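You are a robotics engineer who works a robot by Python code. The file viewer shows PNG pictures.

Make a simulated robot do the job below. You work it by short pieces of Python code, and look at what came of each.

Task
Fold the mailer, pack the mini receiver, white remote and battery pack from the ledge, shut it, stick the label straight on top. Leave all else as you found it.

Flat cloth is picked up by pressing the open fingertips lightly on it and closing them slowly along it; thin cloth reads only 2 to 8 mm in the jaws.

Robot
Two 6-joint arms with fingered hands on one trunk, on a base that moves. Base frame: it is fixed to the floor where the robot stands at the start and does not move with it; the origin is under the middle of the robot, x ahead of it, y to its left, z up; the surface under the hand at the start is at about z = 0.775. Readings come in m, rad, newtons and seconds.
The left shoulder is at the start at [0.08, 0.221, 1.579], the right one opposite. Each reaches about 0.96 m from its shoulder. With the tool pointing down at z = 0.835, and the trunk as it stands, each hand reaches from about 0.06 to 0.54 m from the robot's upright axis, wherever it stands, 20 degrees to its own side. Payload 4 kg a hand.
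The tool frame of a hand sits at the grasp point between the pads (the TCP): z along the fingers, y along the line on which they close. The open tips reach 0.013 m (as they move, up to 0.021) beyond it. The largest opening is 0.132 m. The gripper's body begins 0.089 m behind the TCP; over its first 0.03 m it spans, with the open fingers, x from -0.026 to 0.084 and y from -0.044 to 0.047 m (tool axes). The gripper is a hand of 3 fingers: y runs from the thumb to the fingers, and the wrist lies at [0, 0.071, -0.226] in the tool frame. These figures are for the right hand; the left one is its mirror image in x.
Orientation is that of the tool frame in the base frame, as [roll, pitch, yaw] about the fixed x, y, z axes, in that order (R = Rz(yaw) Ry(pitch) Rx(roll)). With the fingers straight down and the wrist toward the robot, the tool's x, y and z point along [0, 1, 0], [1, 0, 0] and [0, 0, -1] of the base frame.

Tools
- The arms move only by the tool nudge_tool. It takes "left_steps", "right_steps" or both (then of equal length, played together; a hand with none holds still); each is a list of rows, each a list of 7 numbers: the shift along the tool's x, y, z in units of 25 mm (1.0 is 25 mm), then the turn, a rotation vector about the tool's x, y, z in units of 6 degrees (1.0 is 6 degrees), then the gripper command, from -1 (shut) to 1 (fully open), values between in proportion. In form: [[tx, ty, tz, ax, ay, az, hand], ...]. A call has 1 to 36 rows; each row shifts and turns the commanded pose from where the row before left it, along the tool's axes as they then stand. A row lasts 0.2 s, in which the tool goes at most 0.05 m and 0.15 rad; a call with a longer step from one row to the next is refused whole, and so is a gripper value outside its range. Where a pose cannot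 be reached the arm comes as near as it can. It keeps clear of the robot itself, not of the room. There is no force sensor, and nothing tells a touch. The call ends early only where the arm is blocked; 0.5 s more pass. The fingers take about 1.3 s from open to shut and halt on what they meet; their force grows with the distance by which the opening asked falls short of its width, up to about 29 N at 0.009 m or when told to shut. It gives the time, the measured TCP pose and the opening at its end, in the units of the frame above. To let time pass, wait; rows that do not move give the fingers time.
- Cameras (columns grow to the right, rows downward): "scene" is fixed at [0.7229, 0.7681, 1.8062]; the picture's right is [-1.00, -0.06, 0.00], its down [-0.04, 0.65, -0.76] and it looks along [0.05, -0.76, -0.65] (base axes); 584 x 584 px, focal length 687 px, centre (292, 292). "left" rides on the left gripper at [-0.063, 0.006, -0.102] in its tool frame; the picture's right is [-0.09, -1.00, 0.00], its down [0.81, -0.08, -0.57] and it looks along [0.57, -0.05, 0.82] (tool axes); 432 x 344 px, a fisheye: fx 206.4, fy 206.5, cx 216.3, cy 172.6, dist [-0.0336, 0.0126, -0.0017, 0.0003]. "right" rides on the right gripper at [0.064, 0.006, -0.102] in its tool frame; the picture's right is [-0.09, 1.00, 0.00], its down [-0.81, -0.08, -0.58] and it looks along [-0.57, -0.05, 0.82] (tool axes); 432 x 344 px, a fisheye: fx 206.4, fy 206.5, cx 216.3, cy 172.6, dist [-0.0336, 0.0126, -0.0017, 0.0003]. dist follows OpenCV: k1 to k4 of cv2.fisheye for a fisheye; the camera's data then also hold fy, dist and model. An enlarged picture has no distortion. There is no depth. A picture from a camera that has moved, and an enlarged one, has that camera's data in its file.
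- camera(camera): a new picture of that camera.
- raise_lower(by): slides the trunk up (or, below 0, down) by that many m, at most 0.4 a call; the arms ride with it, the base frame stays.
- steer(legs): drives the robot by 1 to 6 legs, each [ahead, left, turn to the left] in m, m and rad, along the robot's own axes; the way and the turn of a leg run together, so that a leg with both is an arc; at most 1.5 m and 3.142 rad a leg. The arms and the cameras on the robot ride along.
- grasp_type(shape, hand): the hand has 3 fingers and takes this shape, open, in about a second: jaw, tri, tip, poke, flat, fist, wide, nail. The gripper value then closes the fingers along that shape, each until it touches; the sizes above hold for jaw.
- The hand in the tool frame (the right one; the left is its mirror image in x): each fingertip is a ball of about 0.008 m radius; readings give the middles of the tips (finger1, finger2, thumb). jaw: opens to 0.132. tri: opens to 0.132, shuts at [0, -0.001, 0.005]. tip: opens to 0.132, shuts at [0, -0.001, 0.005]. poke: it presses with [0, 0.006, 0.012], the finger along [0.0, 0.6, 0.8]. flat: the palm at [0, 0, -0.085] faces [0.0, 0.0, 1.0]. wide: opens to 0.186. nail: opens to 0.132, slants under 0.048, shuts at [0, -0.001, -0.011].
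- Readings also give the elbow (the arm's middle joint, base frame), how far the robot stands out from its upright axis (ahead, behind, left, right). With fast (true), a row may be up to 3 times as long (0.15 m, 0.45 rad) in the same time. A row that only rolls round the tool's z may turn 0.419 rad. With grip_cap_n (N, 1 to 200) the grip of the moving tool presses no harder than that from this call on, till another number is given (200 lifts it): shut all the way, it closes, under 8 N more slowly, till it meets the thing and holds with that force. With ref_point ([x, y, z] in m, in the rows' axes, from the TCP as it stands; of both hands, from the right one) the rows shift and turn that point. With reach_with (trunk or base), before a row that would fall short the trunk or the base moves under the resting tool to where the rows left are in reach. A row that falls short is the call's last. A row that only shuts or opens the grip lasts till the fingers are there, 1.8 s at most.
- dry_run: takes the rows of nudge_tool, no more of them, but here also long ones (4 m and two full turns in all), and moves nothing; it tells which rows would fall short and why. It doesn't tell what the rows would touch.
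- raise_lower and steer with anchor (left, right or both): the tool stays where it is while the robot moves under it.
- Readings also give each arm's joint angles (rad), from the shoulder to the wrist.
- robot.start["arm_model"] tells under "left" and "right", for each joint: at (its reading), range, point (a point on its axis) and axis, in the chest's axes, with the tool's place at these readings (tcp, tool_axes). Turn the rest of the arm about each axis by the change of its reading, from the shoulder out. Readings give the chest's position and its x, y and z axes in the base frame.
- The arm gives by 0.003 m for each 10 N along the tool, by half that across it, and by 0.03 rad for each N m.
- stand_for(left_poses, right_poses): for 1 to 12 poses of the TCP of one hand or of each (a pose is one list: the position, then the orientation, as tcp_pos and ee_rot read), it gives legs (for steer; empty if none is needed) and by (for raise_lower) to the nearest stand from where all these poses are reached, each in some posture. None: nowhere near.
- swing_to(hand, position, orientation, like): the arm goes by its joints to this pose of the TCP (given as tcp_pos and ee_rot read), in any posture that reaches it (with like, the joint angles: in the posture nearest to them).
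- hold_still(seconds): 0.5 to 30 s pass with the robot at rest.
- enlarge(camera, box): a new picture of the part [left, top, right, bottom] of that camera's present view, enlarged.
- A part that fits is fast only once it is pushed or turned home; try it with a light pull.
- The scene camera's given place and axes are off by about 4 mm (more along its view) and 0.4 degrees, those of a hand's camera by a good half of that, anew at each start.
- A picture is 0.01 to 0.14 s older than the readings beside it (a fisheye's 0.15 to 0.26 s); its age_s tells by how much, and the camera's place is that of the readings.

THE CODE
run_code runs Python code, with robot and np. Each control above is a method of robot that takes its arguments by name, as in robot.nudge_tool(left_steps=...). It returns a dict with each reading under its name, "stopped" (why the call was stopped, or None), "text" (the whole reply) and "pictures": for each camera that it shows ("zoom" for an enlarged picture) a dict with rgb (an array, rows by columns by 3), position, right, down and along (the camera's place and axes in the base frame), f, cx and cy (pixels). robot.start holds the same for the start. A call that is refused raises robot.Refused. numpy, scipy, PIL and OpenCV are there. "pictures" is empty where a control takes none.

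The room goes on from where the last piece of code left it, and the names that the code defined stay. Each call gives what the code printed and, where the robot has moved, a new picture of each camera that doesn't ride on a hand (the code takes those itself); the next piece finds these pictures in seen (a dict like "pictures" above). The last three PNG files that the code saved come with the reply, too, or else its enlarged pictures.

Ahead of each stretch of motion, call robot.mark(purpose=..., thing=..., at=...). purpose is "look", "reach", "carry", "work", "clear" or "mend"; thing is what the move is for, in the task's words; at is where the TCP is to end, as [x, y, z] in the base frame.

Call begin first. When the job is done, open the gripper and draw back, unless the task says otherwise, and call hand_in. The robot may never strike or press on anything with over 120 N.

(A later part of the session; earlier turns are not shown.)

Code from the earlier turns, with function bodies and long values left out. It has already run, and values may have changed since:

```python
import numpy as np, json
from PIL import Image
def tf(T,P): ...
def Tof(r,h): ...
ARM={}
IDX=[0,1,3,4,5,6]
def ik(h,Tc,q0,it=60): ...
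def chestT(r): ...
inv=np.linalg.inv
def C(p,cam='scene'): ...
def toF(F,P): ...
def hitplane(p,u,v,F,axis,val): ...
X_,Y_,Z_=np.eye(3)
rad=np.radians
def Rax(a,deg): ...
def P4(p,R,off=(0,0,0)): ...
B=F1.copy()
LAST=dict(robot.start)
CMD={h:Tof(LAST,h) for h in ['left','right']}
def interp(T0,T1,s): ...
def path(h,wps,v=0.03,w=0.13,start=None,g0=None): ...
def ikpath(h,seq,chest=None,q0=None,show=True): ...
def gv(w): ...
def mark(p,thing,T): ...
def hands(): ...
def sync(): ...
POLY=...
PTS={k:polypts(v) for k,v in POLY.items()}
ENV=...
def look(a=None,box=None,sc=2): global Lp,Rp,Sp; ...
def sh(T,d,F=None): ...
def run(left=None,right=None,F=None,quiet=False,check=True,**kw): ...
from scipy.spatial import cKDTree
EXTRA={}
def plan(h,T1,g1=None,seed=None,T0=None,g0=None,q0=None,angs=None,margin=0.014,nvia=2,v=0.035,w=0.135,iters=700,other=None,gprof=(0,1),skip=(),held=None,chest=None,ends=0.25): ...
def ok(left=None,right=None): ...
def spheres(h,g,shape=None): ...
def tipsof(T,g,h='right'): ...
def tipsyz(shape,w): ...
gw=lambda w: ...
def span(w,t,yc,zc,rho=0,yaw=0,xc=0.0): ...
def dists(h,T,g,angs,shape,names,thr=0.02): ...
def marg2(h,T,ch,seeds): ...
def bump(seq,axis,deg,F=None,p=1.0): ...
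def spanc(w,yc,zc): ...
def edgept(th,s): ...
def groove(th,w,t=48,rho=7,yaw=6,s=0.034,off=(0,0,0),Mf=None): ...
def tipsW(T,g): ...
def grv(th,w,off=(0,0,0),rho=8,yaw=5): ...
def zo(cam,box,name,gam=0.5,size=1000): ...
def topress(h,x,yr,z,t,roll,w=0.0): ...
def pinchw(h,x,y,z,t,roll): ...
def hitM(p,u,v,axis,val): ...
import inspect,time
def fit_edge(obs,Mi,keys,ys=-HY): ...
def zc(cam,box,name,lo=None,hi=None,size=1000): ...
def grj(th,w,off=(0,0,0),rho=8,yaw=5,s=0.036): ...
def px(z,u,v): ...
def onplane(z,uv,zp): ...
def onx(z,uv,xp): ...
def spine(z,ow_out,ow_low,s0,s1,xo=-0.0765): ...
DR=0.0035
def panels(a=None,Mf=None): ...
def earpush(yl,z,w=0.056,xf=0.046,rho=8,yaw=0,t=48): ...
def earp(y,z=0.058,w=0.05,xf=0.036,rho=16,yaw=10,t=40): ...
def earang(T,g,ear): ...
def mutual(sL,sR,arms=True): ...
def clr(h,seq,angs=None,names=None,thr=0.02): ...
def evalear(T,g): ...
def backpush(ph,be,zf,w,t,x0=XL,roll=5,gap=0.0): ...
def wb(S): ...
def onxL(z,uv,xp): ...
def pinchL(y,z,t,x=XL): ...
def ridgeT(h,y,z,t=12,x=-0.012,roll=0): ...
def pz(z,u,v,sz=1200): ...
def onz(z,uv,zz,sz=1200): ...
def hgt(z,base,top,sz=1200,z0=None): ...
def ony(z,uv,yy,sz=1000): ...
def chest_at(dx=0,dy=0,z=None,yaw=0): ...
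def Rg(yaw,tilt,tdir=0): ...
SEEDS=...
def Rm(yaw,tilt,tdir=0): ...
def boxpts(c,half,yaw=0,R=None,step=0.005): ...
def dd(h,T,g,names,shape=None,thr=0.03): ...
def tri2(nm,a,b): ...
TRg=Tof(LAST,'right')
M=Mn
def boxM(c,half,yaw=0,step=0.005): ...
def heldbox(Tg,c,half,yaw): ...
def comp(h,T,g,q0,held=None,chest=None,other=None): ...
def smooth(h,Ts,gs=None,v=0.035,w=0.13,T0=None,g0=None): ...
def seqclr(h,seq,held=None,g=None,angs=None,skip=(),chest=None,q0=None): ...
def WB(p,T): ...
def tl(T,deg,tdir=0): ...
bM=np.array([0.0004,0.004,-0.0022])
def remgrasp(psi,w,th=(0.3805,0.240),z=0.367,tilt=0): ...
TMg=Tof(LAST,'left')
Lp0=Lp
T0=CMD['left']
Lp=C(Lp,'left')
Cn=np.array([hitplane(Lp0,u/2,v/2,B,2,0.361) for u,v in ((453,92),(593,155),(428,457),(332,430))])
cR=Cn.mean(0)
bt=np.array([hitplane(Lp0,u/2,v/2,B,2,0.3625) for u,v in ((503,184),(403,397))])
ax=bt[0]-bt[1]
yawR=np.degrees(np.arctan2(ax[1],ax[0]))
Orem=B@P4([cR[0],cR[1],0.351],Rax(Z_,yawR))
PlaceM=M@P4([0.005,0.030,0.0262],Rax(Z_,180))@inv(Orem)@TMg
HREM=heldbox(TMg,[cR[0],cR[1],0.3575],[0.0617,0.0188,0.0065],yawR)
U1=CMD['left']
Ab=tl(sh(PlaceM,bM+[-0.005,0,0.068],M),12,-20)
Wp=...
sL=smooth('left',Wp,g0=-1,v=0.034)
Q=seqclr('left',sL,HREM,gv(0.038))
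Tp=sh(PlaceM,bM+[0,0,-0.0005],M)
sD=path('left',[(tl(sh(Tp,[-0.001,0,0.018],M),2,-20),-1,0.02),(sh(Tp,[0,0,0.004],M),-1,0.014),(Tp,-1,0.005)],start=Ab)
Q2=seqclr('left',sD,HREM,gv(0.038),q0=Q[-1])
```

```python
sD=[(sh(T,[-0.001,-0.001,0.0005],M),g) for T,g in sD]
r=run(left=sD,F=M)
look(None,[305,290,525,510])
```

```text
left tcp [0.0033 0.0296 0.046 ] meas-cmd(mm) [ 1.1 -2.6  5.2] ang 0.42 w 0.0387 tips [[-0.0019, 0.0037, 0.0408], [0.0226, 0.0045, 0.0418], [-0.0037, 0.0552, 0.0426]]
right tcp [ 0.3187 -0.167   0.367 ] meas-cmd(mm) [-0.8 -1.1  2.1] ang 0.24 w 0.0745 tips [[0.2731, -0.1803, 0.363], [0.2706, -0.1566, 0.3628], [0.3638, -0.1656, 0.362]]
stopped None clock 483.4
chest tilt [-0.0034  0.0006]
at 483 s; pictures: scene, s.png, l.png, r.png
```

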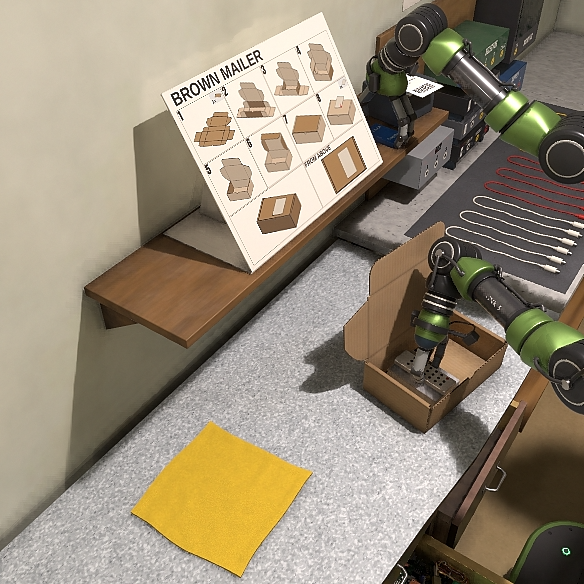

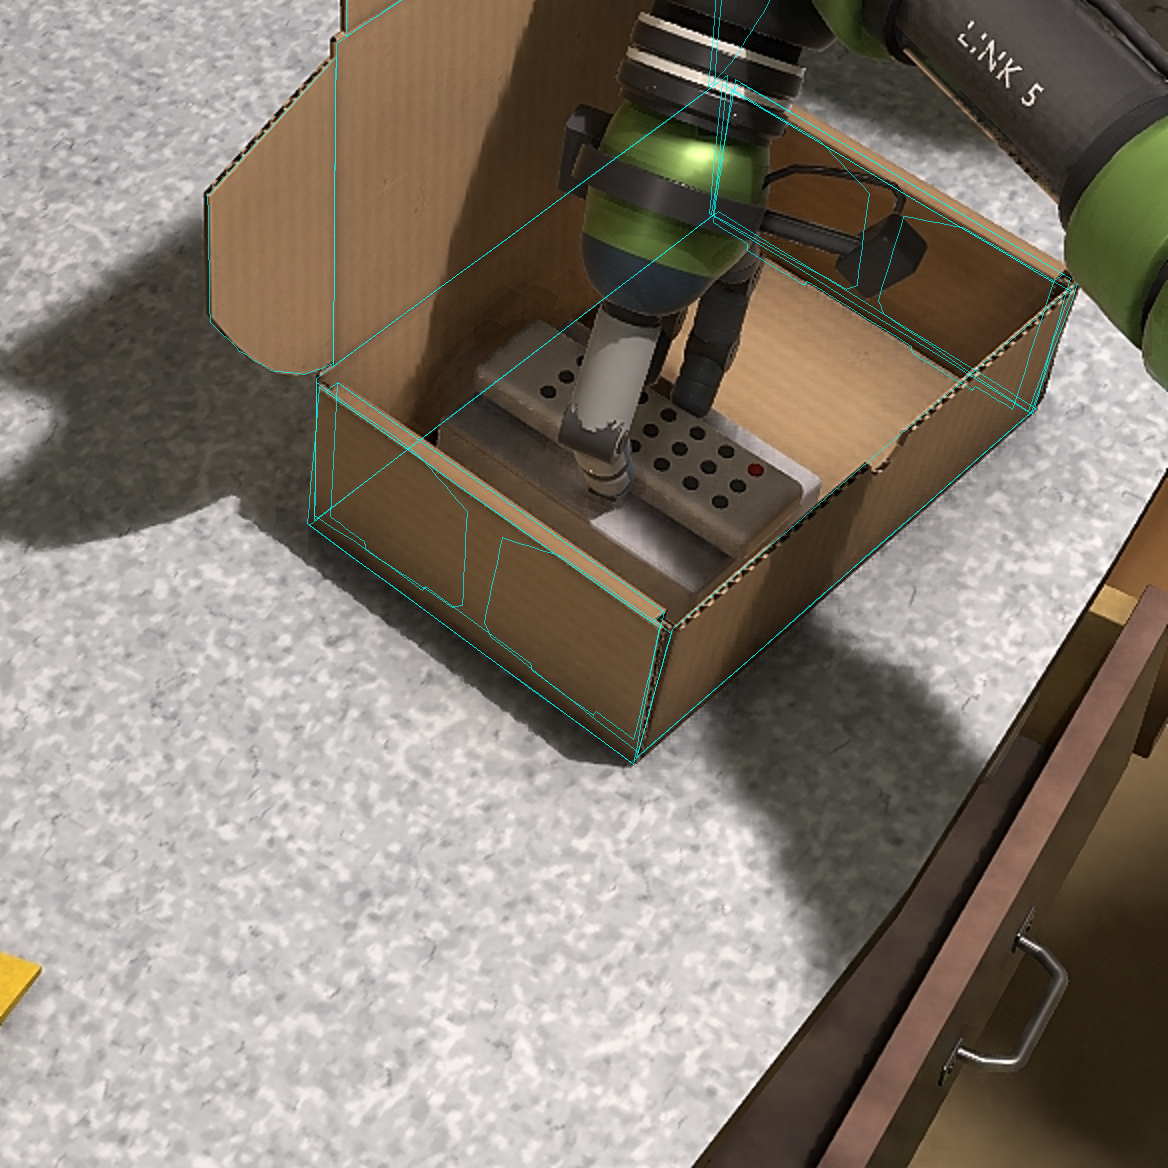

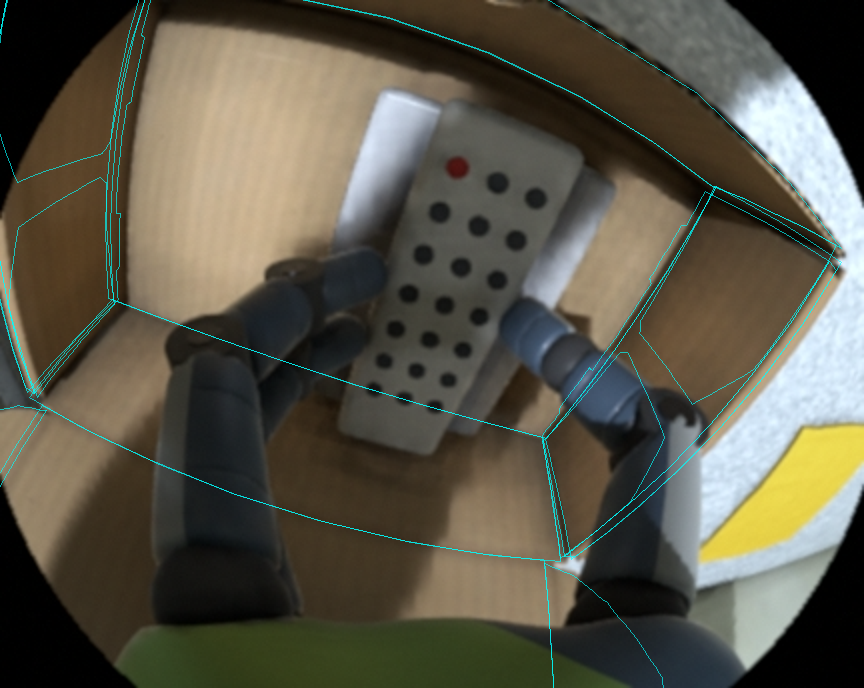

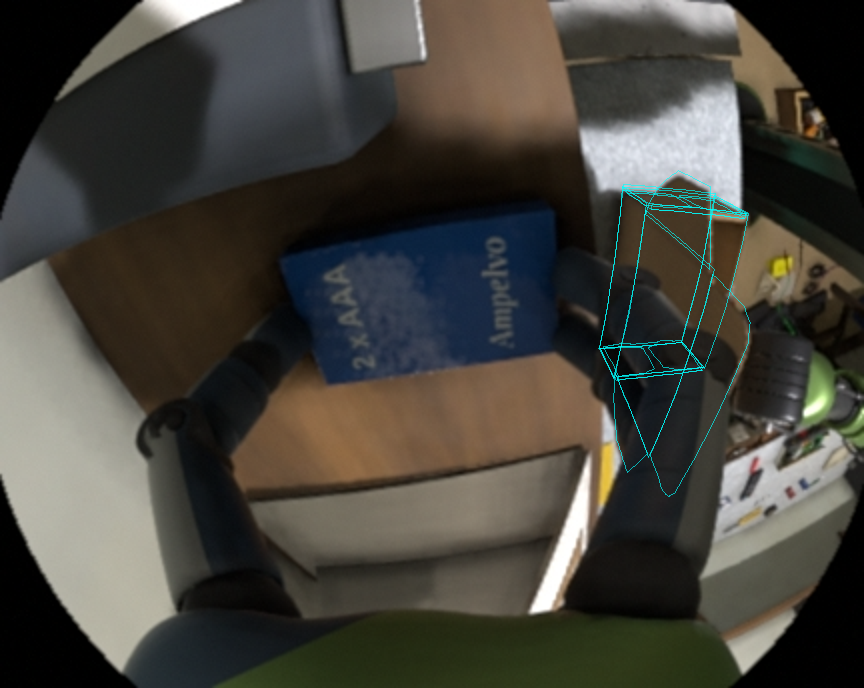

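```python
print(np.round(POLY['dustL'],4).tolist());print(np.round(POLY['lid'],4).tolist());print(np.round(POLY['tuck'],4).tolist());print(DR)
EXTRA['remM']=boxM([0.005,0.030,0.033],[0.0617,0.0188,0.0065])
def clampT(h,th,al,s=0.092,r=0.040,be=30,back=0.0,Mf=None,bk=None):
    sg=1 if h=='left' else -1;nm='dustL' if sg>0 else 'dustR'
    a={'lid':al,nm:th}
    if bk is not None: a['back']=bk
    P=panels(a,Mf)[nm];z=np.array([-np.cos(rad(be)),-sg*np.sin(rad(be)),0]);y=np.array([0,0,-1.]);R=np.c_[np.cross(y,z),y,z]
    return P@P4([0.1495+s,sg*(0.1125+r),0],R,[0,-0.0005,0.004+back])
stages=[(0,0),(25,-2),(50,-4),(75,-4),(97,-3),(97,15),(97,30),(97,48)]
for cz in (1.418,1.5):
  for be in (25,40):
    for h in ('left','right'):
        sq=[(clampT(h,th,al,be=be),-1) for th,al in stages];ch_=chest_at(0,0,cz)
        b=marg2(h,sq[0][0],ch_,SEEDS[h]);Q,E=ikpath(h,sq,chest=ch_,q0=b[2],show=False);rng=ARM[h]['rng']
        print(cz,be,h,E.max().round(3),np.minimum(Q-rng[:,0],rng[:,1]-Q)[:,IDX].min(0).round(2),Q[0].round(2),Q[4].round(2),Q[-1].round(2))
```

```text
[[0.151, 0.1125], [0.156, 0.128], [0.17, 0.146], [0.19, 0.162], [0.213, 0.1765], [0.27, 0.1765], [0.2925, 0.1125]]
[[0.1495, -0.1125], [0.1495, 0.1125], [0.2985, 0.1125], [0.2985, -0.1125]]
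[[0.2985, -0.1075], [0.2985, 0.1075], [0.348, 0.1075], [0.36, 0.101], [0.3655, 0.088], [0.3655, -0.088], [0.36, -0.101], [0.348, -0.1075]]
0.0035
1.418 25 left 0.11 [1.76 0.82 0.   1.45 0.   1.36] [-0.01  1.07  0.    0.22  0.22 -2.01 -0.31] [-0.11  0.22  0.    1.75  0.68 -1.63  1.64] [-0.03 -0.34  0.    1.75  1.41 -0.83  0.3 ]
1.418 25 right 0.154 [1.3  0.73 0.49 1.7  0.   0.  ] [ 0.13  0.51  0.    1.31  0.69 -2.01  0.36] [-0.18  0.06  0.    1.96  0.45 -1.43  2.04] [-0.57 -0.43  0.    1.81 -1.16 -0.12  3.  ]
1.418 40 left 0.361 [1.62 0.8  0.   0.07 0.   0.  ] [ 0.06  1.11  0.    0.22 -2.79  2.01  2.66] [-0.25 -0.22  0.    2.08 -2.51  1.26  3.  ] [-0.04 -0.32  0.    1.55 -1.29  0.82  2.85]
1.418 40 right 0.23 [1.04 0.75 0.52 0.62 0.   0.  ] [ 0.21  0.49  0.    1.23  0.85 -2.01  0.22] [-0.26 -0.08  0.    2.04  0.33 -1.16  1.94] [-0.83 -0.32  0.    1.48 -2.24 -0.55  3.  ]
1.5 25 left 0.114 [1.76 0.9  0.   0.   0.   0.  ] [ 0.    1.03  0.    0.22 -2.86  1.92 -3.  ] [-0.11  0.18  0.    1.56 -2.46  1.45 -1.65] [-0.03 -0.25  0.    1.43 -1.51  0.81 -3.  ]
1.5 25 right 0.077 [1.3  0.81 0.71 2.01 0.   1.07] [ 0.1   0.52  0.    1.02  0.54 -2.01  0.15] [-0.18  0.01  0.    1.77  0.48 -1.21  1.93] [-0.57 -0.34  0.    1.49  0.55  0.22  1.37]
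1.5 40 left 0.16 [1.75 0.9  0.   0.12 0.   0.  ] [ 0.1   1.03  0.    0.22 -2.74  1.92 -3.  ] [-0.11  0.03  0.    1.67 -2.42  1.22 -1.85] [-0.11 -0.25  0.    1.27 -1.07  0.85 -3.  ]
1.5 40 right 0.32 [0.95 0.81 0.48 0.36 0.   0.  ] [ 0.19  0.52  0.    0.91  0.68 -2.01 -0.03] [-0.26 -0.12  0.    1.83  0.37 -0.93  1.84] [-0.91 -0.01  0.    0.7  -2.5  -0.94  3.  ]
at 483 s; pictures: none, as the robot has not moved
```

```python
WF=0.04
def Rsym(h,yaw,fw,inw):
    """left-hand convention in M: tool y at yaw; fingers lean forward by fw and inward by inw; mirrored for the right"""
    R=Rax(Y_,-fw)@Rax(X_,-inw)@Rg(yaw,0)
    return R if h=='left' else np.diag([1,-1,1.])@R@np.diag([-1,1,1.])
def dustT(h,th,al,o,s=0.095,r=0.048,w=WF,gap=0.0,Mf=None):
    Mf=M if Mf is None else Mf;sg=1 if h=='left' else -1;nm='dustL' if sg>0 else 'dustR'
    P=panels({'lid':al,nm:th},Mf)[nm];R=Mf[:3,:3]@Rsym(h,*o);n=-P[:3,2]
    tips=np.array([[x,w/2+0.008,0.005] for x in (0.012,-0.012)])@R.T;d=tips@n;c=tips.mean(0)
    tgt=tf(P,[0.1495+s,sg*(0.1125+r),0]);T=np.eye(4);T[:3,:3]=R
    T[:3,3]=tgt-c+n*(0.00925+gap+(c@n-d.min()))
    return T,np.degrees(np.arccos(np.clip(R[:,1]@n,-1,1)))
def evalst(h,th,al,o,q0,ch_,**k):
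    T,pa=dustT(h,th,al,o,**k);q,e=ik(h,inv(ch_)@T,q0,80);rng=ARM[h]['rng'];m=np.minimum(q-rng[:,0],rng[:,1]-q)[IDX].min() if e<2e-3 else -e
    key=(th,al)
    if key not in PTC:
        PT=panels({'lid':al,'dustL':th,'dustR':th});PTC[key]=cKDTree(np.concatenate([tf(PT[k_],PTS[k_]) for k_ in PT]+[ENV['ledge'],EXTRA['remM']]))
    Cc,Rr=spheres(h,gv(WF));keep=np.linalg.norm(Cc-np.array([0,WF/2+0.008,0.005]),axis=1)>0.026
    d=(PTC[key].query(tf(T,Cc[keep]))[0]-Rr[keep]).min()
    return m,d,pa,q
PTC={}
import itertools
for cz in (1.418,1.5):
  ch_=chest_at(0,0,cz)
  for th,al in ((0,0),(50,0),(97,0),(97,48)):
    res=[]
    for o in itertools.product((0,20,40,60,80,100),(0,15,30,45,60),(0,15,30)):
        a=evalst('left',th,al,o,np.array([0,0.5,0,1.2,0.3,-1.5,rad(o[0])*0.9]),ch_)
        if a[2]>48 or a[1]<0.003 or a[0]<0.08: continue
        b=evalst('right',th,al,o,np.array([0,0.5,0,1.2,0.3,-1.5,-rad(o[0])*0.9]),ch_)
        if b[0]<0.08: continue
        res.append((o,round(min(a[0],b[0]),2),int(a[1]*1000),int(a[2])))
    print(cz,th,al,res[:40])
```

```text
1.418 0 0 []
1.418 50 0 [((20, 45, 15), np.float64(0.09), 3, 46), ((40, 45, 15), np.float64(0.12), 6, 28), ((40, 60, 15), np.float64(0.38), 3, 38), ((40, 60, 30), np.float64(0.17), 9, 34), ((60, 30, 0), np.float64(0.14), 7, 21), ((60, 45, 15), np.float64(0.22), 7, 16), ((60, 60, 15), np.float64(0.42), 5, 24), ((60, 60, 30), np.float64(0.17), 11, 15), ((80, 15, 0), np.float64(0.14), 7, 30), ((80, 15, 15), np.float64(0.08), 14, 27), ((80, 30, 0), np.float64(0.33), 7, 32), ((80, 30, 15), np.float64(0.21), 12, 24), ((80, 30, 30), np.float64(0.08), 17, 22), ((80, 45, 0), np.float64(0.5), 6, 34), ((80, 45, 15), np.float64(0.36), 11, 22), ((80, 45, 30), np.float64(0.16), 15, 15), ((80, 60, 15), np.float64(0.51), 8, 22),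 ((80, 60, 30), np.float64(0.23), 14, 9), ((100, 45, 15), np.float64(0.53), 10, 38), ((100, 45, 30), np.float64(0.32), 14, 35), ((100, 60, 0), np.float64(0.57), 4, 45), ((100, 60, 15), np.float64(0.59), 9, 34), ((100, 60, 30), np.float64(0.34), 13, 27)]
1.418 97 0 [((60, 30, 0), np.float64(0.15), 13, 35), ((60, 45, 0), np.float64(0.42), 13, 34), ((60, 45, 15), np.float64(0.25), 18, 39), ((60, 60, 0), np.float64(0.52), 14, 33), ((60, 60, 15), np.float64(0.47), 19, 38), ((60, 60, 30), np.float64(0.21), 22, 47), ((80, 15, 0), np.float64(0.16), 9, 16), ((80, 15, 15), np.float64(0.11), 18, 23), ((80, 30, 0), np.float64(0.36), 15, 16), ((80, 30, 15), np.float64(0.25), 20, 24), ((80, 30, 30), np.float64(0.12), 23, 37), ((80, 45, 0), np.float64(0.49), 16, 15), ((80, 45, 15), np.float64(0.41), 20, 24), ((80, 45, 30), np.float64(0.2), 24, 38), ((80, 60, 0), np.float64(0.54), 16, 14), ((80, 60, 15), np.float64(0.54), 21, 24), ((80, 60, 30), np.float64(0.28), 24, 38), ((100, 45, 15), np.float64(0.5), 21, 20), ((100, 45, 30), np.float64(0.38), 24, 35), ((100, 60, 0), np.float64(0.57), 18, 9), ((100, 60, 15), np.float64(0.57), 21, 22), ((100, 60, 30), np.float64(0.4), 24, 36)]
1.418 97 48 [((60, 30, 15), np.float64(0.13), 10, 38), ((60, 45, 30), np.float64(0.1), 16, 46), ((60, 60, 0), np.float64(0.62), 10, 36), ((60, 60, 15), np.float64(0.53), 15, 40), ((60, 60, 30), np.float64(0.24), 18, 47), ((80, 30, 30), np.float64(0.12), 15, 32), ((80, 45, 15), np.float64(0.46), 3, 22), ((80, 45, 30), np.float64(0.2), 23, 34), ((80, 60, 15), np.float64(0.6), 13, 23), ((80, 60, 30), np.float64(0.27), 23, 35), ((100, 45, 15), np.float64(0.58), 15, 15), ((100, 45, 30), np.float64(0.35), 23, 29), ((100, 60, 15), np.float64(0.67), 20, 17), ((100, 60, 30), np.float64(0.35), 21, 31)]
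1.5 0 0 []
1.5 50 0 [((20, 45, 15), np.float64(0.3), 3, 46), ((20, 45, 30), np.float64(0.19), 9, 45), ((40, 30, 0), np.float64(0.19), 4, 25), ((40, 30, 15), np.float64(0.08), 10, 19), ((40, 45, 15), np.float64(0.31), 6, 28), ((40, 45, 30), np.float64(0.15), 12, 25), ((40, 60, 15), np.float64(0.56), 3, 38), ((40, 60, 30), np.float64(0.34), 9, 34), ((60, 15, 0), np.float64(0.12), 4, 14), ((60, 30, 0), np.float64(0.32), 7, 21), ((60, 30, 15), np.float64(0.19), 12, 8), ((60, 45, 15), np.float64(0.37), 7, 16), ((60, 45, 30), np.float64(0.16), 13, 5), ((60, 60, 15), np.float64(0.56), 5, 24), ((60, 60, 30), np.float64(0.29), 11, 15), ((80, 0, 0), np.float64(0.17), 11, 30), ((80, 0, 15), np.float64(0.13), 16, 31), ((80, 15, 0), np.float64(0.31), 7, 30), ((80, 15, 15), np.float64(0.21), 14, 27), ((80, 15, 30), np.float64(0.11), 18, 30), ((80, 30, 0), np.float64(0.5), 7, 32), ((80, 30, 15), np.float64(0.34), 12, 24), ((80, 30, 30), np.float64(0.17), 17, 22), ((80, 45, 0), np.float64(0.73), 6, 34), ((80, 45, 15), np.float64(0.48), 11, 22), ((80, 45, 30), np.float64(0.24), 15, 15), ((80, 60, 15), np.float64(0.61), 8, 22), ((80, 60, 30), np.float64(0.3), 14, 9), ((100, 45, 15), np.float64(0.63), 10, 38), ((100, 45, 30), np.float64(0.36), 14, 35), ((100, 60, 0), np.float64(0.83), 4, 45), ((100, 60, 15), np.float64(0.69), 9, 34), ((100, 60, 30), np.float64(0.36), 13, 27)]
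1.5 97 0 [((60, 15, 0), np.float64(0.13), 12, 36), ((60, 30, 0), np.float64(0.34), 13, 35), ((60, 30, 15), np.float64(0.21), 18, 40), ((60, 45, 0), np.float64(0.61), 13, 34), ((60, 45, 15), np.float64(0.4), 18, 39), ((60, 60, 0), np.float64(0.77), 14, 33), ((60, 60, 15), np.float64(0.61), 19, 38), ((60, 60, 30), np.float64(0.33), 22, 47), ((80, 0, 30), np.float64(0.09), 23, 34), ((80, 15, 0), np.float64(0.33), 9, 16), ((80, 15, 15), np.float64(0.24), 18, 23), ((80, 15, 30), np.float64(0.14), 23, 36), ((80, 30, 0), np.float64(0.54), 15, 16), ((80, 30, 15), np.float64(0.38), 20, 24), ((80, 30, 30), np.float64(0.2), 23, 37), ((80, 45, 0), np.float64(0.72), 16, 15), ((80, 45, 15), np.float64(0.53), 20, 24), ((80, 45, 30), np.float64(0.28), 24, 38), ((80, 60, 0), np.float64(0.79), 16, 14), ((80, 60, 15), np.float64(0.67), 21, 24), ((80, 60, 30), np.float64(0.35), 24, 38), ((100, 45, 15), np.float64(0.7), 21, 20), ((100, 45, 30), np.float64(0.42), 24, 35), ((100, 60, 0), np.float64(0.83), 18, 9), ((100, 60, 15), np.float64(0.77), 21, 22), ((100, 60, 30), np.float64(0.42), 24, 36)]
1.5 97 48 [((60, 30, 15), np.float64(0.29), 10, 38), ((60, 30, 30), np.float64(0.11), 19, 45), ((60, 45, 30), np.float64(0.23), 16, 46), ((60, 60, 0), np.float64(0.8), 10, 36), ((60, 60, 15), np.float64(0.67), 15, 40), ((60, 60, 30), np.float64(0.36), 18, 47), ((80, 30, 30), np.float64(0.22), 15, 32), ((80, 45, 15), np.float64(0.58), 3, 22), ((80, 45, 30), np.float64(0.29), 23, 34), ((80, 60, 15), np.float64(0.69), 13, 23), ((80, 60, 30), np.float64(0.34), 23, 35), ((100, 45, 15), np.float64(0.71), 15, 15), ((100, 45, 30), np.float64(0.39), 23, 29), ((100, 60, 15), np.float64(0.74), 20, 17), ((100, 60, 30), np.float64(0.38), 21, 31)]
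at 483 s; pictures: none, as the robot has not moved
```

```python
WF=0.06;PTC={}
for cz in (1.418,1.5,1.56):
  ch_=chest_at(0,0,cz)
  for th,al in ((0,0),(20,4)):
    res=[]
    for o in itertools.product((0,15,30,45,60,75),(0,15,30,45),(0,15,30,45)):
        a=evalst('left',th,al,o,np.array([0,0.5,0,1.2,0.3,-1.5,rad(o[0])*0.9]),ch_,s=0.11,r=0.053,w=WF)
        if a[2]>68 or a[1]<0.001: continue
        b=evalst('right',th,al,o,np.array([0,0.5,0,1.2,0.3,-1.5,-rad(o[0])*0.9]),ch_,s=0.11,r=0.053,w=WF)
        res.append((o,float(round(a[0],2)),float(round(b[0],2)),int(a[1]*1000),int(a[2])))
    res.sort(key=lambda x:-min(x[1],x[2]));print(cz,th,al,res[:12])
```

```text
1.418 0 0 [((75, 45, 30), 0.15, 0.48, 2, 57), ((30, 45, 15), 0.11, 0.29, 1, 48), ((75, 30, 30), 0.07, 0.36, 1, 61), ((60, 45, 30), 0.06, 0.36, 3, 49), ((0, 45, 45), 0.05, 0.13, 2, 49), ((15, 45, 30), 0.02, 0.17, 2, 42), ((45, 45, 30), 0.01, 0.27, 4, 43), ((30, 45, 30), -0.0, 0.2, 4, 40), ((75, 15, 30), 0.0, 0.26, 3, 66), ((15, 45, 45), -0.01, 0.09, 3, 39), ((60, 15, 0), -0.01, 0.11, 2, 61), ((75, 45, 45), -0.01, 0.27, 5, 46)]
1.418 20 4 [((75, 45, 15), 0.31, 0.53, 3, 48), ((45, 45, 0), 0.26, 0.46, 1, 44), ((60, 45, 15), 0.2, 0.52, 4, 39), ((30, 45, 0), 0.18, 0.31, 1, 41), ((75, 30, 15), 0.15, 0.44, 3, 49), ((45, 45, 15), 0.12, 0.4, 4, 34), ((60, 30, 0), 0.12, 0.31, 2, 45), ((75, 45, 30), 0.11, 0.48, 7, 38), ((30, 45, 15), 0.08, 0.29, 4, 34), ((75, 15, 0), 0.08, 0.25, 5, 55), ((15, 45, 15), 0.07, 0.21, 2, 39), ((0, 45, 30), 0.06, 0.17, 3, 48)]
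1.5 0 0 [((30, 45, 15), 0.3, 0.5, 1, 48), ((0, 45, 45), 0.28, 0.33, 2, 49), ((75, 45, 30), 0.24, 0.58, 2, 57), ((15, 45, 30), 0.23, 0.37, 2, 42), ((60, 45, 30), 0.18, 0.48, 3, 49), ((15, 45, 45), 0.17, 0.26, 3, 39), ((30, 45, 30), 0.17, 0.38, 4, 40), ((45, 45, 30), 0.16, 0.42, 4, 43), ((60, 15, 0), 0.16, 0.29, 2, 61), ((75, 30, 30), 0.16, 0.45, 1, 61), ((30, 30, 0), 0.15, 0.24, 2, 44), ((45, 30, 15), 0.12, 0.32, 1, 46)]
1.5 20 4 [((45, 45, 0), 0.47, 0.68, 1, 44), ((75, 45, 15), 0.43, 0.75, 3, 48), ((30, 45, 0), 0.4, 0.55, 1, 41), ((60, 45, 15), 0.35, 0.7, 4, 39), ((60, 30, 0), 0.3, 0.52, 2, 45), ((15, 45, 15), 0.29, 0.44, 2, 39), ((45, 45, 15), 0.29, 0.59, 4, 34), ((0, 45, 30), 0.28, 0.39, 3, 48), ((75, 30, 15), 0.28, 0.6, 3, 49), ((30, 45, 15), 0.27, 0.5, 4, 34), ((75, 15, 0), 0.25, 0.44, 5, 55), ((0, 45, 45), 0.22, 0.32, 6, 48)]
1.56 0 0 [((30, 45, 15), 0.46, 0.65, 1, 48), ((0, 45, 45), 0.4, 0.49, 2, 49), ((15, 45, 30), 0.4, 0.52, 2, 42), ((30, 45, 30), 0.33, 0.51, 4, 40), ((75, 45, 30), 0.33, 0.64, 2, 57), ((15, 45, 45), 0.32, 0.4, 3, 39), ((30, 30, 0), 0.32, 0.4, 2, 44), ((60, 15, 0), 0.31, 0.43, 2, 61), ((45, 45, 30), 0.3, 0.53, 4, 43), ((60, 45, 30), 0.3, 0.57, 3, 49), ((15, 30, 0), 0.28, 0.3, 1, 36), ((45, 30, 15), 0.27, 0.45, 1, 46)]
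1.56 20 4 [((45, 45, 0), 0.62, 0.85, 1, 44), ((30, 45, 0), 0.57, 0.72, 1, 41), ((75, 45, 15), 0.53, 0.93, 3, 48), ((60, 45, 15), 0.47, 0.82, 4, 39), ((15, 45, 15), 0.46, 0.6, 2, 39), ((0, 45, 30), 0.45, 0.55, 3, 48), ((60, 30, 0), 0.45, 0.67, 2, 45), ((30, 45, 15), 0.43, 0.66, 4, 34), ((45, 45, 15), 0.43, 0.73, 4, 34), ((0, 45, 45), 0.42, 0.47, 6, 48), ((75, 15, 0), 0.39, 0.58, 5, 55), ((75, 30, 15), 0.39, 0.7, 3, 49)]
at 483 s; pictures: none, as the robot has not moved
```

```python
CZ2=1.54;ch2=chest_at(0,0,CZ2)
PTC={}
def trees(th,al):
    key=(th,al)
    if key not in PTC:
        PT=panels({'lid':al,'dustL':th,'dustR':th})
        PTC[key]=(cKDTree(np.concatenate([tf(PT[k_],PTS[k_]) for k_ in PT]+[ENV['ledge'],EXTRA['remM']])),PT)
    return PTC[key]
def span(h,th,al,o,s,r,w):
    T,pa=dustT(h,th,al,o,s=s,r=r,w=w);tr,PT=trees(th,al);sg=1 if h=='left' else -1
    tt=tf(inv(PT['lid']),tf(T,[0,-w/2-0.0095,0.0043]))
    Cc,Rr=spheres(h,gv(round(w,3)))
    tipm=(np.linalg.norm(Cc-[0.012,w/2+0.008,0.005],axis=1)<0.0125)|(np.linalg.norm(Cc-[-0.012,w/2+0.008,0.005],axis=1)<0.0125)
    thm=np.linalg.norm(Cc-[0,-w/2-0.0095,0.0043],axis=1)<0.0125
    d=tr.query(tf(T,Cc))[0]-Rr-0.00125
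    return T,pa,tt,d[~tipm&~thm].min(),d[thm].min(),d[tipm].min()
print(len(PTS['lid']),len(PTS['dustL']))
def score(x,th,q0L,q0R,show=False):
    o=x[:3];s,r,w=x[3:]
    T,pa,tt,dc,dt,df=span('left',th,0,o,s,r,w);TR_,_=dustT('right',th,0,o,s=s,r=r,w=w);ms=[];qs=[]
    for h,T_,q0 in (('left',T,q0L),('right',TR_,q0R)):
        q,e=ik(h,inv(ch2)@T_,q0,40);rng=ARM[h]['rng'];ms.append(np.minimum(q-rng[:,0],rng[:,1]-q)[IDX].min() if e<2e-3 else -e*5);qs.append(q)
    c=max(0,0.25-min(ms))*4+max(0,0.004-dc)*300+abs(dt-0.001)*150+max(0,tt[1]-0.118)*60+max(0,-0.001-df)*300+max(0,r-0.058)*300+max(0,0.05-r)*100+max(0,s-0.112)*200+max(0,0.075-s)*200+abs(tt[0]-0.1495-s)*10+max(0,-tt[2])*1000+max(0,w-0.11)*100
    if show: print(th,np.round(x,3),'pad',round(pa),'thumb',tt.round(3),'clr',round(dc*1000,1),round(dt*1000,1),round(df*1000,1),'marg',np.round(ms,2),'c',round(c,3))
    return c,qs
qL0=np.array([0,0.5,0,1.0,0.3,-1.6,1.0]);qR0=np.array([0,0.3,0,1.2,-0.1,-1.4,-1.0])
SOL={};x=np.array([70,35,20,0.10,0.056,0.06]);rs=np.random.RandomState(0);t0=time.time()
for th in (0,):
    c,qs=score(x,th,qL0,qR0)
    for it in range(500):
        y=x+rs.randn(6)*[6,6,6,0.004,0.002,0.006]*rs.choice([0.2,0.5,1.5]);y[5]=np.clip(y[5],0.01,0.12);cy,q2=score(y,th,*qs)
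        if cy<c: x,c,qs=y,cy,q2
        if time.time()-t0>50: break
    score(x,th,*qs,show=True);SOL[th]=(x.copy(),qs);print(it)
```

```text
2422 573
0 [73.818 24.935 22.784  0.09   0.057  0.051] pad 65 thumb [0.254 0.109 0.011] clr 3.7 1.5 -0.5 marg [0.3  0.54] c 0.31
499
at 483 s; pictures: none, as the robot has not moved
```

```python
def score2(x,th,al,q0L,q0R,xp,need,show=False):
    o=x[:3];s,r,w=x[3:]
    T,pa,tt,dc,dt,df=span('left',th,al,o,s,r,w);TR_,_=dustT('right',th,al,o,s=s,r=r,w=w);ms=[];qs=[]
    for h,T_,q0 in (('left',T,q0L),('right',TR_,q0R)):
        q,e=ik(h,inv(ch2)@T_,q0,40);rng=ARM[h]['rng'];ms.append(np.minimum(q-rng[:,0],rng[:,1]-q)[IDX].min() if e<2e-3 else -e*5);qs.append(q)
    c=max(0,0.25-min(ms))*4+max(0,(0.004 if need else 0.009)-dc)*300+max(0,-0.001-df)*300+max(0,-tt[2])*1000+np.sum(((x[:3]-xp[:3])/25)**2)+((w-xp[5])/0.03)**2
    c+=(abs(dt-0.0015)*150+max(0,tt[1]-0.112)*60+abs(tt[0]-0.1495-s)*8) if need else max(0,0.006-dt)*200+max(0,pa-28)*0.03
    if show: print(th,al,np.round(x,3),'pad',round(pa),'thumb',tt.round(3),'clr',round(dc*1000,1),round(dt*1000,1),round(df*1000,1),'marg',np.round(ms,2),'c',round(c,3))
    return c,qs
x,qs=SOL[0];x=x.copy();t0=time.time();ST=[(0,0,x.copy())]
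for th,al,need,s_,r_ in ((15,0,1,0.091,0.056),(30,1,1,0.092,0.055),(48,2,0,0.093,0.054),(72,3,0,0.094,0.052),(97,4,0,0.095,0.05)):
    xp=x.copy();x[3]=s_;x[4]=r_;c,qs=score2(x,th,al,*qs,xp,need)
    for it in range(230):
        y=x+rs.randn(6)*[5,5,5,0,0,0.005]*rs.choice([0.2,0.5,1.5]);y[5]=np.clip(y[5],0.01,0.12);cy,q2=score2(y,th,al,*qs,xp,need)
        if cy<c: x,c,qs=y,cy,q2
    score2(x,th,al,*qs,xp,need,True);ST.append((th,al,x.copy()))
print(time.time()-t0)
```

```text
15 0 [83.423 13.731 20.651  0.091  0.056  0.052] pad 63 thumb [0.262 0.108 0.011] clr 4.0 1.4 0.2 marg [0.31 0.54] c 0.545
30 1 [96.114 16.467 22.036  0.092  0.055  0.045] pad 61 thumb [0.266 0.112 0.012] clr 6.1 1.5 -0.1 marg [0.39 0.68] c 0.538
48 2 [86.853 20.525 21.472  0.093  0.054  0.046] pad 35 thumb [0.263 0.102 0.042] clr 9.0 26.5 0.4 marg [0.31 0.64] c 0.377
72 3 [86.853 20.525 21.472  0.094  0.052  0.046] pad 20 thumb [0.264 0.082 0.058] clr 10.8 38.2 0.4 marg [0.32 0.7 ] c 0.0
97 4 [86.853 20.525 21.472  0.095  0.05   0.046] pad 26 thumb [0.265 0.059 0.063] clr 11.6 36.6 0.5 marg [0.36 0.75] c 0.0
13.110353708267212
at 483 s; pictures: none, as the robot has not moved
```

```python
for th,al,need,s_,r_ in ((97,20,0,0.095,0.05),(97,35,0,0.095,0.05),(97,48,0,0.095,0.05)):
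    xp=x.copy();x[3]=s_;x[4]=r_;c,qs=score2(x,th,al,*qs,xp,need)
    for it in range(300):
        y=x+rs.randn(6)*[5,5,5,0,0,0.005]*rs.choice([0.2,0.5,1.5]);y[5]=np.clip(y[5],0.01,0.12);cy,q2=score2(y,th,al,*qs,xp,need)
        if cy<c: x,c,qs=y,cy,q2
    score2(x,th,al,*qs,xp,need,True);ST.append((th,al,x.copy()))
for th,al,x_ in ST:
    T,_=dustT('left',th,al,x_[:3],s=x_[3],r=x_[4],w=x_[5]);a_={'lid':al,'dustL':th,'dustR':th}
    print(th,al,toF(M,T[:3,3]).round(3),list(dists('left',T,gv(x_[5]),a_,None,['lid','tuck','dustL','spL','outL','front','back'],0.008).items())[:6])
```

```text
97 20 [86.853 20.525 21.472  0.095  0.05   0.046] pad 24 thumb [0.268 0.059 0.056] clr 11.4 37.0 0.5 marg [0.36 0.79] c 0.0
97 35 [86.171 21.883 22.666  0.095  0.05   0.046] pad 24 thumb [0.27  0.06  0.051] clr 9.2 37.0 0.4 marg [0.36 0.83] c 0.006
97 48 [86.967 31.198 27.943  0.095  0.05   0.042] pad 28 thumb [0.273 0.065 0.048] clr 9.1 31.8 0.3 marg [0.35 0.86] c 0.203
0 0 [0.091 0.141 0.173] [('ftipA-dustL', 1), ('ttip-lid', 3), ('ttip-dustL', 3), ('nail-lid', 3), ('f2A-dustL', 5)]
15 0 [0.085 0.142 0.178] [('ftipA-dustL', 1), ('ttip-lid', 3), ('nail-lid', 3), ('ttip-dustL', 4), ('nailA-dustL', 7), ('f2A-dustL', 8)]
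30 1 [0.075 0.144 0.182] [('ftipA-dustL', 1), ('ttip-dustL', 3), ('ttip-lid', 4), ('nail-lid', 4), ('nailA-dustL', 6), ('t2-dustL', 8)]
48 2 [0.048 0.134 0.181] [('ftipA-dustL', 1), ('nailA-dustL', 7)]
72 3 [0.03  0.113 0.182] [('ftipA-dustL', 1), ('nailA-dustL', 6), ('ftipB-dustL', 7)]
97 4 [0.023 0.091 0.182] [('ftipB-dustL', 1), ('ftipA-dustL', 5), ('nailB-dustL', 5)]
97 20 [-0.001  0.091  0.164] [('ftipB-dustL', 2), ('ftipA-dustL', 5), ('nailB-dustL', 5)]
97 35 [-0.019  0.091  0.142] [('ftipB-dustL', 1), ('nailB-dustL', 5), ('ftipA-dustL', 6)]
97 48 [-0.032  0.094  0.12 ] [('ftipB-dustL', 1), ('nailB-dustL', 4), ('ftipA-dustL', 5)]
at 483 s; pictures: none, as the robot has not moved
```

```python
DZ2=0.12
TstL=dustT('left',0,0,(65,24,22),s=0.09,r=0.057,w=0.058,gap=0.006)[0]
ParkL=sh(TstL,[0,0.085,0.02-DZ2],M);print(toF(M,ParkL[:3,3]))
T0=CMD['left'];Ta=sh(T0,[0,0,0.004],M);UpL=tl(sh(Ta,[-0.004,0,0.045],M),8,-20)
relL=[(Ta,gv(0.052)),(Ta,gv(0.056))]+path('left',[(UpL,gv(0.056),0.023)],start=Ta,g0=gv(0.056))
pL=plan('left',ParkL,gv(0.058),seed=np.array([0.1,0.6,0,1.0,0.3,-1.6,1.0]),T0=UpL,g0=gv(0.056),margin=0.025,v=0.04,w=0.145,iters=600,other=(B@P4([0.15,-0.37,0.38],Rg(170,0)),gv(0.076)))
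print(len(pL),[toF(M,T[:3,3]).round(2).tolist() for T,g in pL[::2]])
```

```text
[0.0905 0.2253 0.0703]
plan left len 0.320 viol 0.0000 lim 0.000 mind [37, 32, 29, 27, 28, 32, 36, 39, 43, 46, 43, 35, 29, 27, 27, 32, 41, 34, 30, 32, 39, 36, 36, 38, 40, 44]
23 [[-0.01, 0.05, 0.1], [-0.04, 0.11, 0.13], [-0.03, 0.15, 0.11], [-0.01, 0.17, 0.1], [0.0, 0.19, 0.09], [0.02, 0.21, 0.09], [0.04, 0.23, 0.08], [0.06, 0.24, 0.08], [0.08, 0.24, 0.07], [0.09, 0.24, 0.07], [0.09, 0.24, 0.06], [0.09, 0.23, 0.07]]
at 483 s; pictures: none, as the robot has not moved
```

```python
Rp0=C(hands()[1],'right')
Opack=B@P4([0.2478,-0.3675,0.351],Rax(Z_,-6.0))
Cn=np.array([hitplane(Rp0,u/2,v/2,B,2,0.3632+Tof(LAST,'right')[2,3]-TRg[2,3]) for u,v in ((280,257),(554,207),(555,351),(328,384))]);print(Cn.round(4),Cn.mean(0))
TRn=Tof(LAST,'right');cP=Cn.mean(0);e_=(Cn[0]+Cn[3]-Cn[1]-Cn[2]);yawP=np.degrees(np.arctan2(e_[1],e_[0]));print(yawP)
Opack=B@P4([cP[0],cP[1],0.351+TRn[2,3]-TRg[2,3]],Rax(Z_,yawP));HPK=heldbox(TRn,[cP[0],cP[1],0.357+TRn[2,3]-TRg[2,3]],[0.0393,0.0248,0.006],yawP)
PlaceP=M@P4([-0.002,-0.053,0.003],np.eye(3))@inv(Opack)@TRn;print(toF(M,PlaceP[:3,3]))
EXTRA.pop('pack',None)
sL=relL+pL
TR0=CMD['right'];liftR=[(sh(TR0,[-0.0004*i,0,z],B),-1) for i,z in enumerate((0.005,0.011,0.019,0.028))]
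U1=liftR[-1][0];AbR=sh(PlaceP,[-0.004,0,0.095],M)
Wp=[WB([0.17,-0.365,0.405],interp(U1,AbR,0.15)),WB([0.06,-0.35,0.37],interp(U1,AbR,0.4)),WB([-0.045,-0.27,0.26],interp(U1,AbR,0.75)),sh(AbR,[-0.008,-0.015,0.045],M),AbR]
cR_=smooth('right',Wp,T0=U1,g0=-1,v=0.034)
Q=seqclr('right',liftR+cR_,HPK,gv(0.076));print(Q[:,5].round(2),Q[:,6].round(2))
sR=[(TR0,-1)]*(len(sL)-4)+liftR
if ok(left=sL,right=sR):
    mark('clear','white remote',ParkL)
    r=run(left=sL,right=sR,F=M,grip_cap_n=12)
    look(None,[305,290,525,510])
```

```text
[[ 0.2806 -0.3973  0.3634]
 [ 0.2041 -0.3897  0.3634]
 [ 0.2101 -0.3421  0.3634]
 [ 0.2857 -0.3504  0.3634]] [ 0.2451 -0.3699  0.3634]
-5.980455450213167
[-0.0005 -0.0494  0.0178]
right 21 rows; max err 0.0000 margins [1.36 1.18 0.37 2.38 0.14 0.01] maxstep 0.17 q_end [-0.51  0.07  0.    1.8  -0.48 -1.39 -2.37]
['ledge 0', 'ledge 6', 'ledge 14', 'ledge 23', 'printer 23', 'printer 32', 'ledge 35', 'ledge 31', 'ledge 44', 'ledge 68', 'tuck 86', 'tuck 67', 'tuck 47', 'tuck 36', 'tuck 37', 'tuck 30', 'tuck 26', 'tuck 31', 'lid 31', 'lid 26', 'lid 18']
[-1.43 -1.44 -1.46 -1.47 -1.58 -1.67 -1.74 -1.8  -1.83 -1.86 -1.86 -1.85 -1.83 -1.8  -1.75 -1.7  -1.65 -1.6  -1.54 -1.47 -1.39] [-2.98 -2.98 -2.98 -2.98 -2.99 -2.99 -3.   -3.   -2.99 -2.98 -2.95 -2.92 -2.88 -2.83 -2.78 -2.71 -2.63 -2.55 -2.48 -2.42 -2.37]
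['every row is in reach']
left tcp [0.091  0.2221 0.0733] meas-cmd(mm) [ 0.5 -3.2  3. ] ang 0.44 w 0.0576 tips [[0.1211, 0.2466, 0.0707], [0.1027, 0.2562, 0.0576], [0.0727, 0.1887, 0.0747]]
right tcp [ 0.3172 -0.1662  0.3947] meas-cmd(mm) [-1.1  0.   1.8] ang 0.24 w 0.075 tips [[0.2716, -0.1795, 0.3907], [0.2691, -0.1558, 0.3905], [0.3623, -0.1648, 0.3897]]
stopped None clock 490.8
chest tilt [-0.0038 -0.0003]
at 491 s; pictures: scene, s.png, l.png, r.png
```

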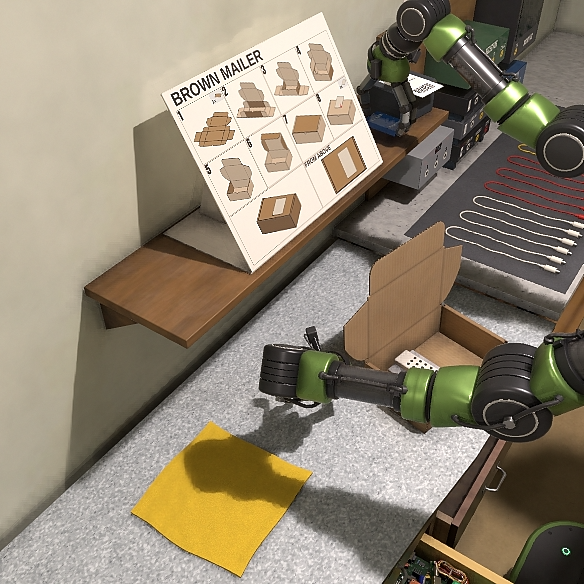

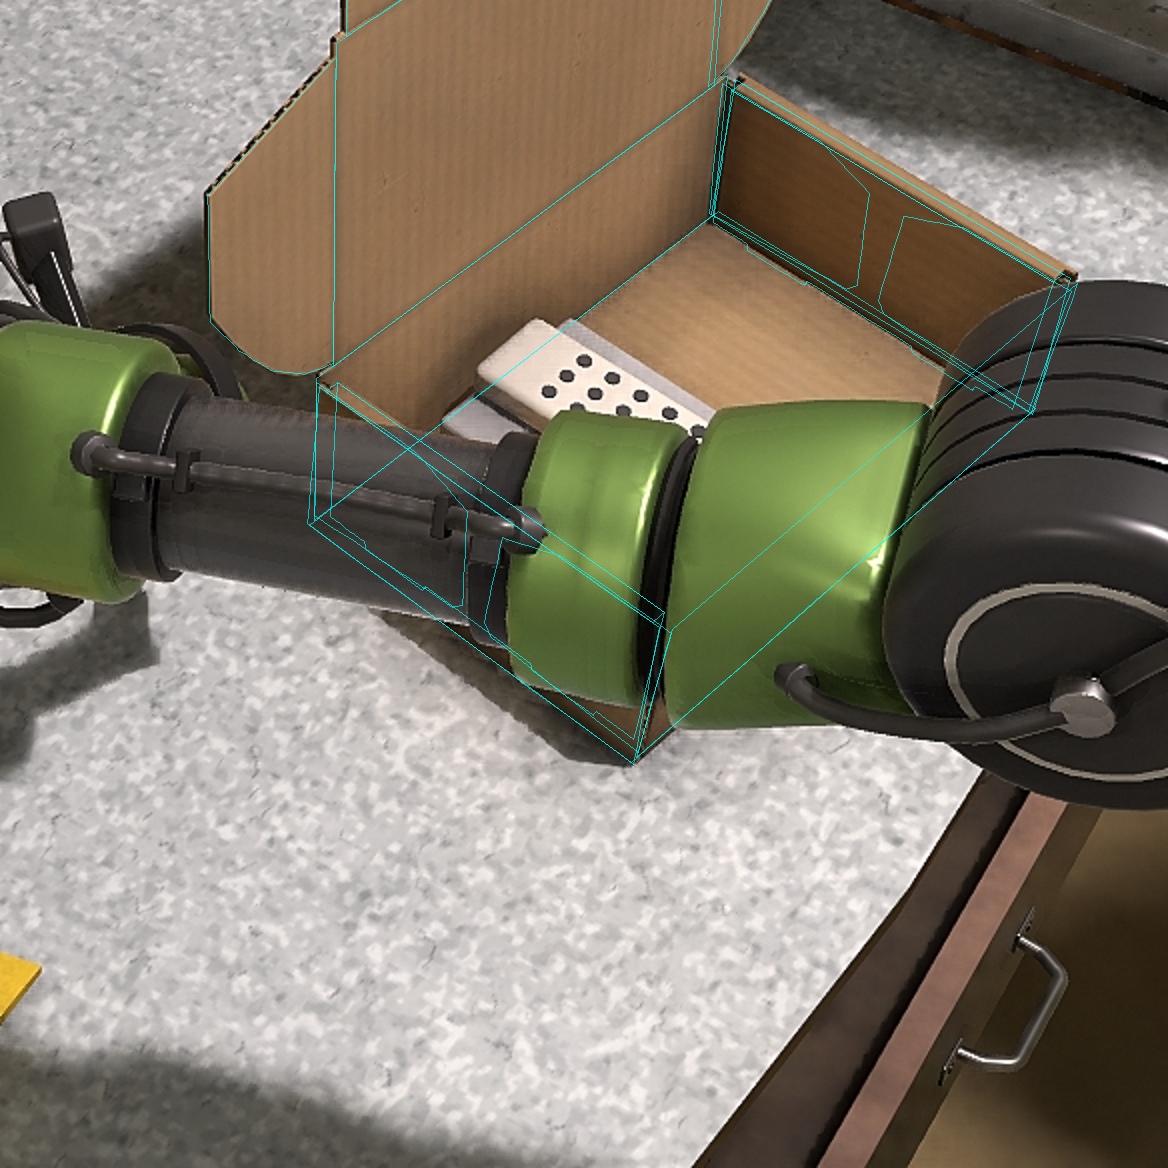

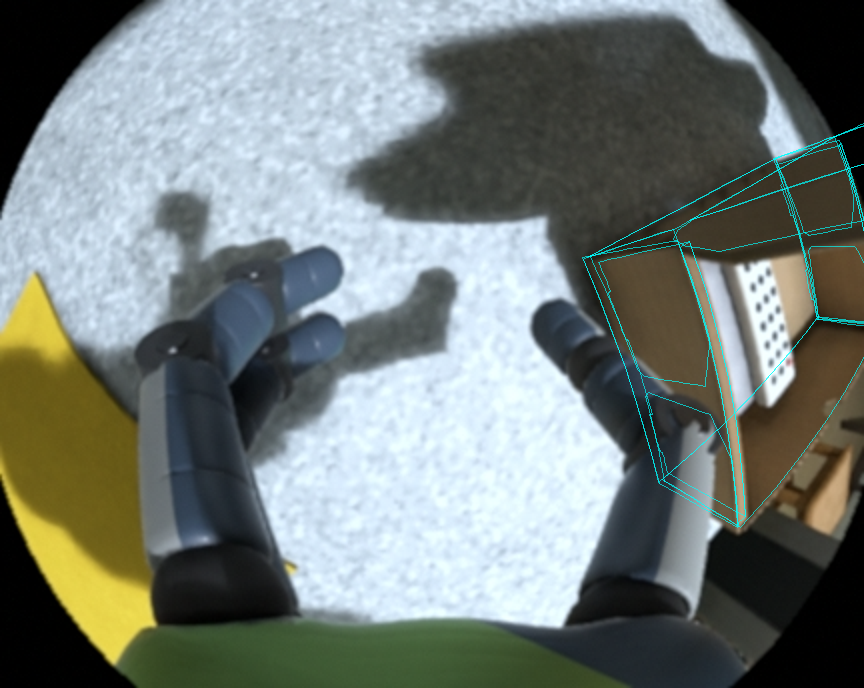

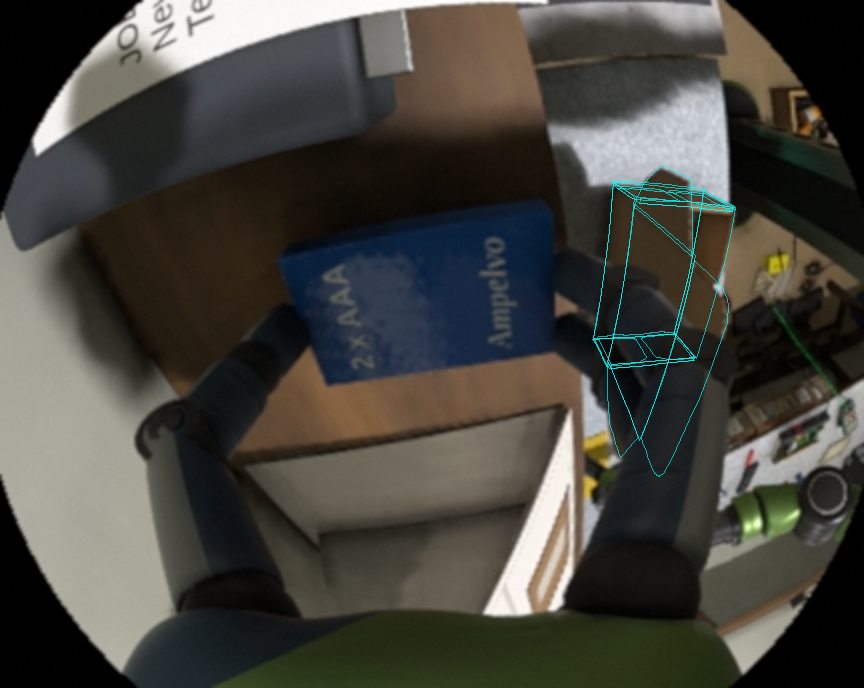

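```python
PlaceP=sh(PlaceP,[-0.0015,-0.002,0],M);AbR=sh(PlaceP,[-0.004,0,0.095],M);U1=CMD['right']
def rz(T,deg): X=T.copy();X[:3,:3]=Rax(Z_,deg)@T[:3,:3];return X
Wp=[rz(WB([0.17,-0.362,0.405],interp(U1,AbR,0.15)),-6),rz(WB([0.06,-0.35,0.37],interp(U1,AbR,0.4)),-6),rz(WB([-0.048,-0.27,0.26],interp(U1,AbR,0.75)),-3),sh(AbR,[-0.010,-0.015,0.045],M),AbR]
cR_=smooth('right',Wp,g0=-1,v=0.034)
Q=seqclr('right',cR_,HPK,gv(0.076));print(Q[:,6].round(2))
if ok(right=cR_):
    mark('carry','battery pack',PlaceP)
    r=run(right=cR_,F=M)
    look(None,[305,290,525,510])
```

```text
right 17 rows; max err 0.0000 margins [1.36 1.2  0.37 2.38 0.14 0.05] maxstep 0.15 q_end [-0.51  0.06  0.    1.81 -0.48 -1.39 -2.37]
['printer 23', 'printer 33', 'ledge 35', 'ledge 31', 'ledge 45', 'ledge 69', 'tuck 85', 'tuck 68', 'tuck 50', 'tuck 39', 'tuck 42', 'tuck 35', 'tuck 30', 'tuck 35', 'lid 35', 'lid 29', 'lid 19']
[-2.95 -2.92 -2.91 -2.92 -2.92 -2.91 -2.89 -2.86 -2.83 -2.79 -2.73 -2.67 -2.6  -2.53 -2.47 -2.42 -2.37]
['every row is in reach']
left tcp [0.0907 0.2221 0.0733] meas-cmd(mm) [ 0.2 -3.2  3. ] ang 0.44 w 0.0576 tips [[0.1208, 0.2466, 0.0707], [0.1024, 0.2562, 0.0576], [0.0724, 0.1887, 0.0747]]
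right tcp [-0.0066 -0.0517  0.1147] meas-cmd(mm) [-0.6 -0.3  1.9] ang 0.19 w 0.0745 tips [[-0.0533, -0.0601, 0.1107], [-0.0533, -0.0362, 0.1104], [0.0384, -0.0552, 0.1098]]
stopped None clock 495.4
chest tilt [-0.0026 -0.0006]
at 495 s; pictures: scene, s.png, l.png, r.png
```

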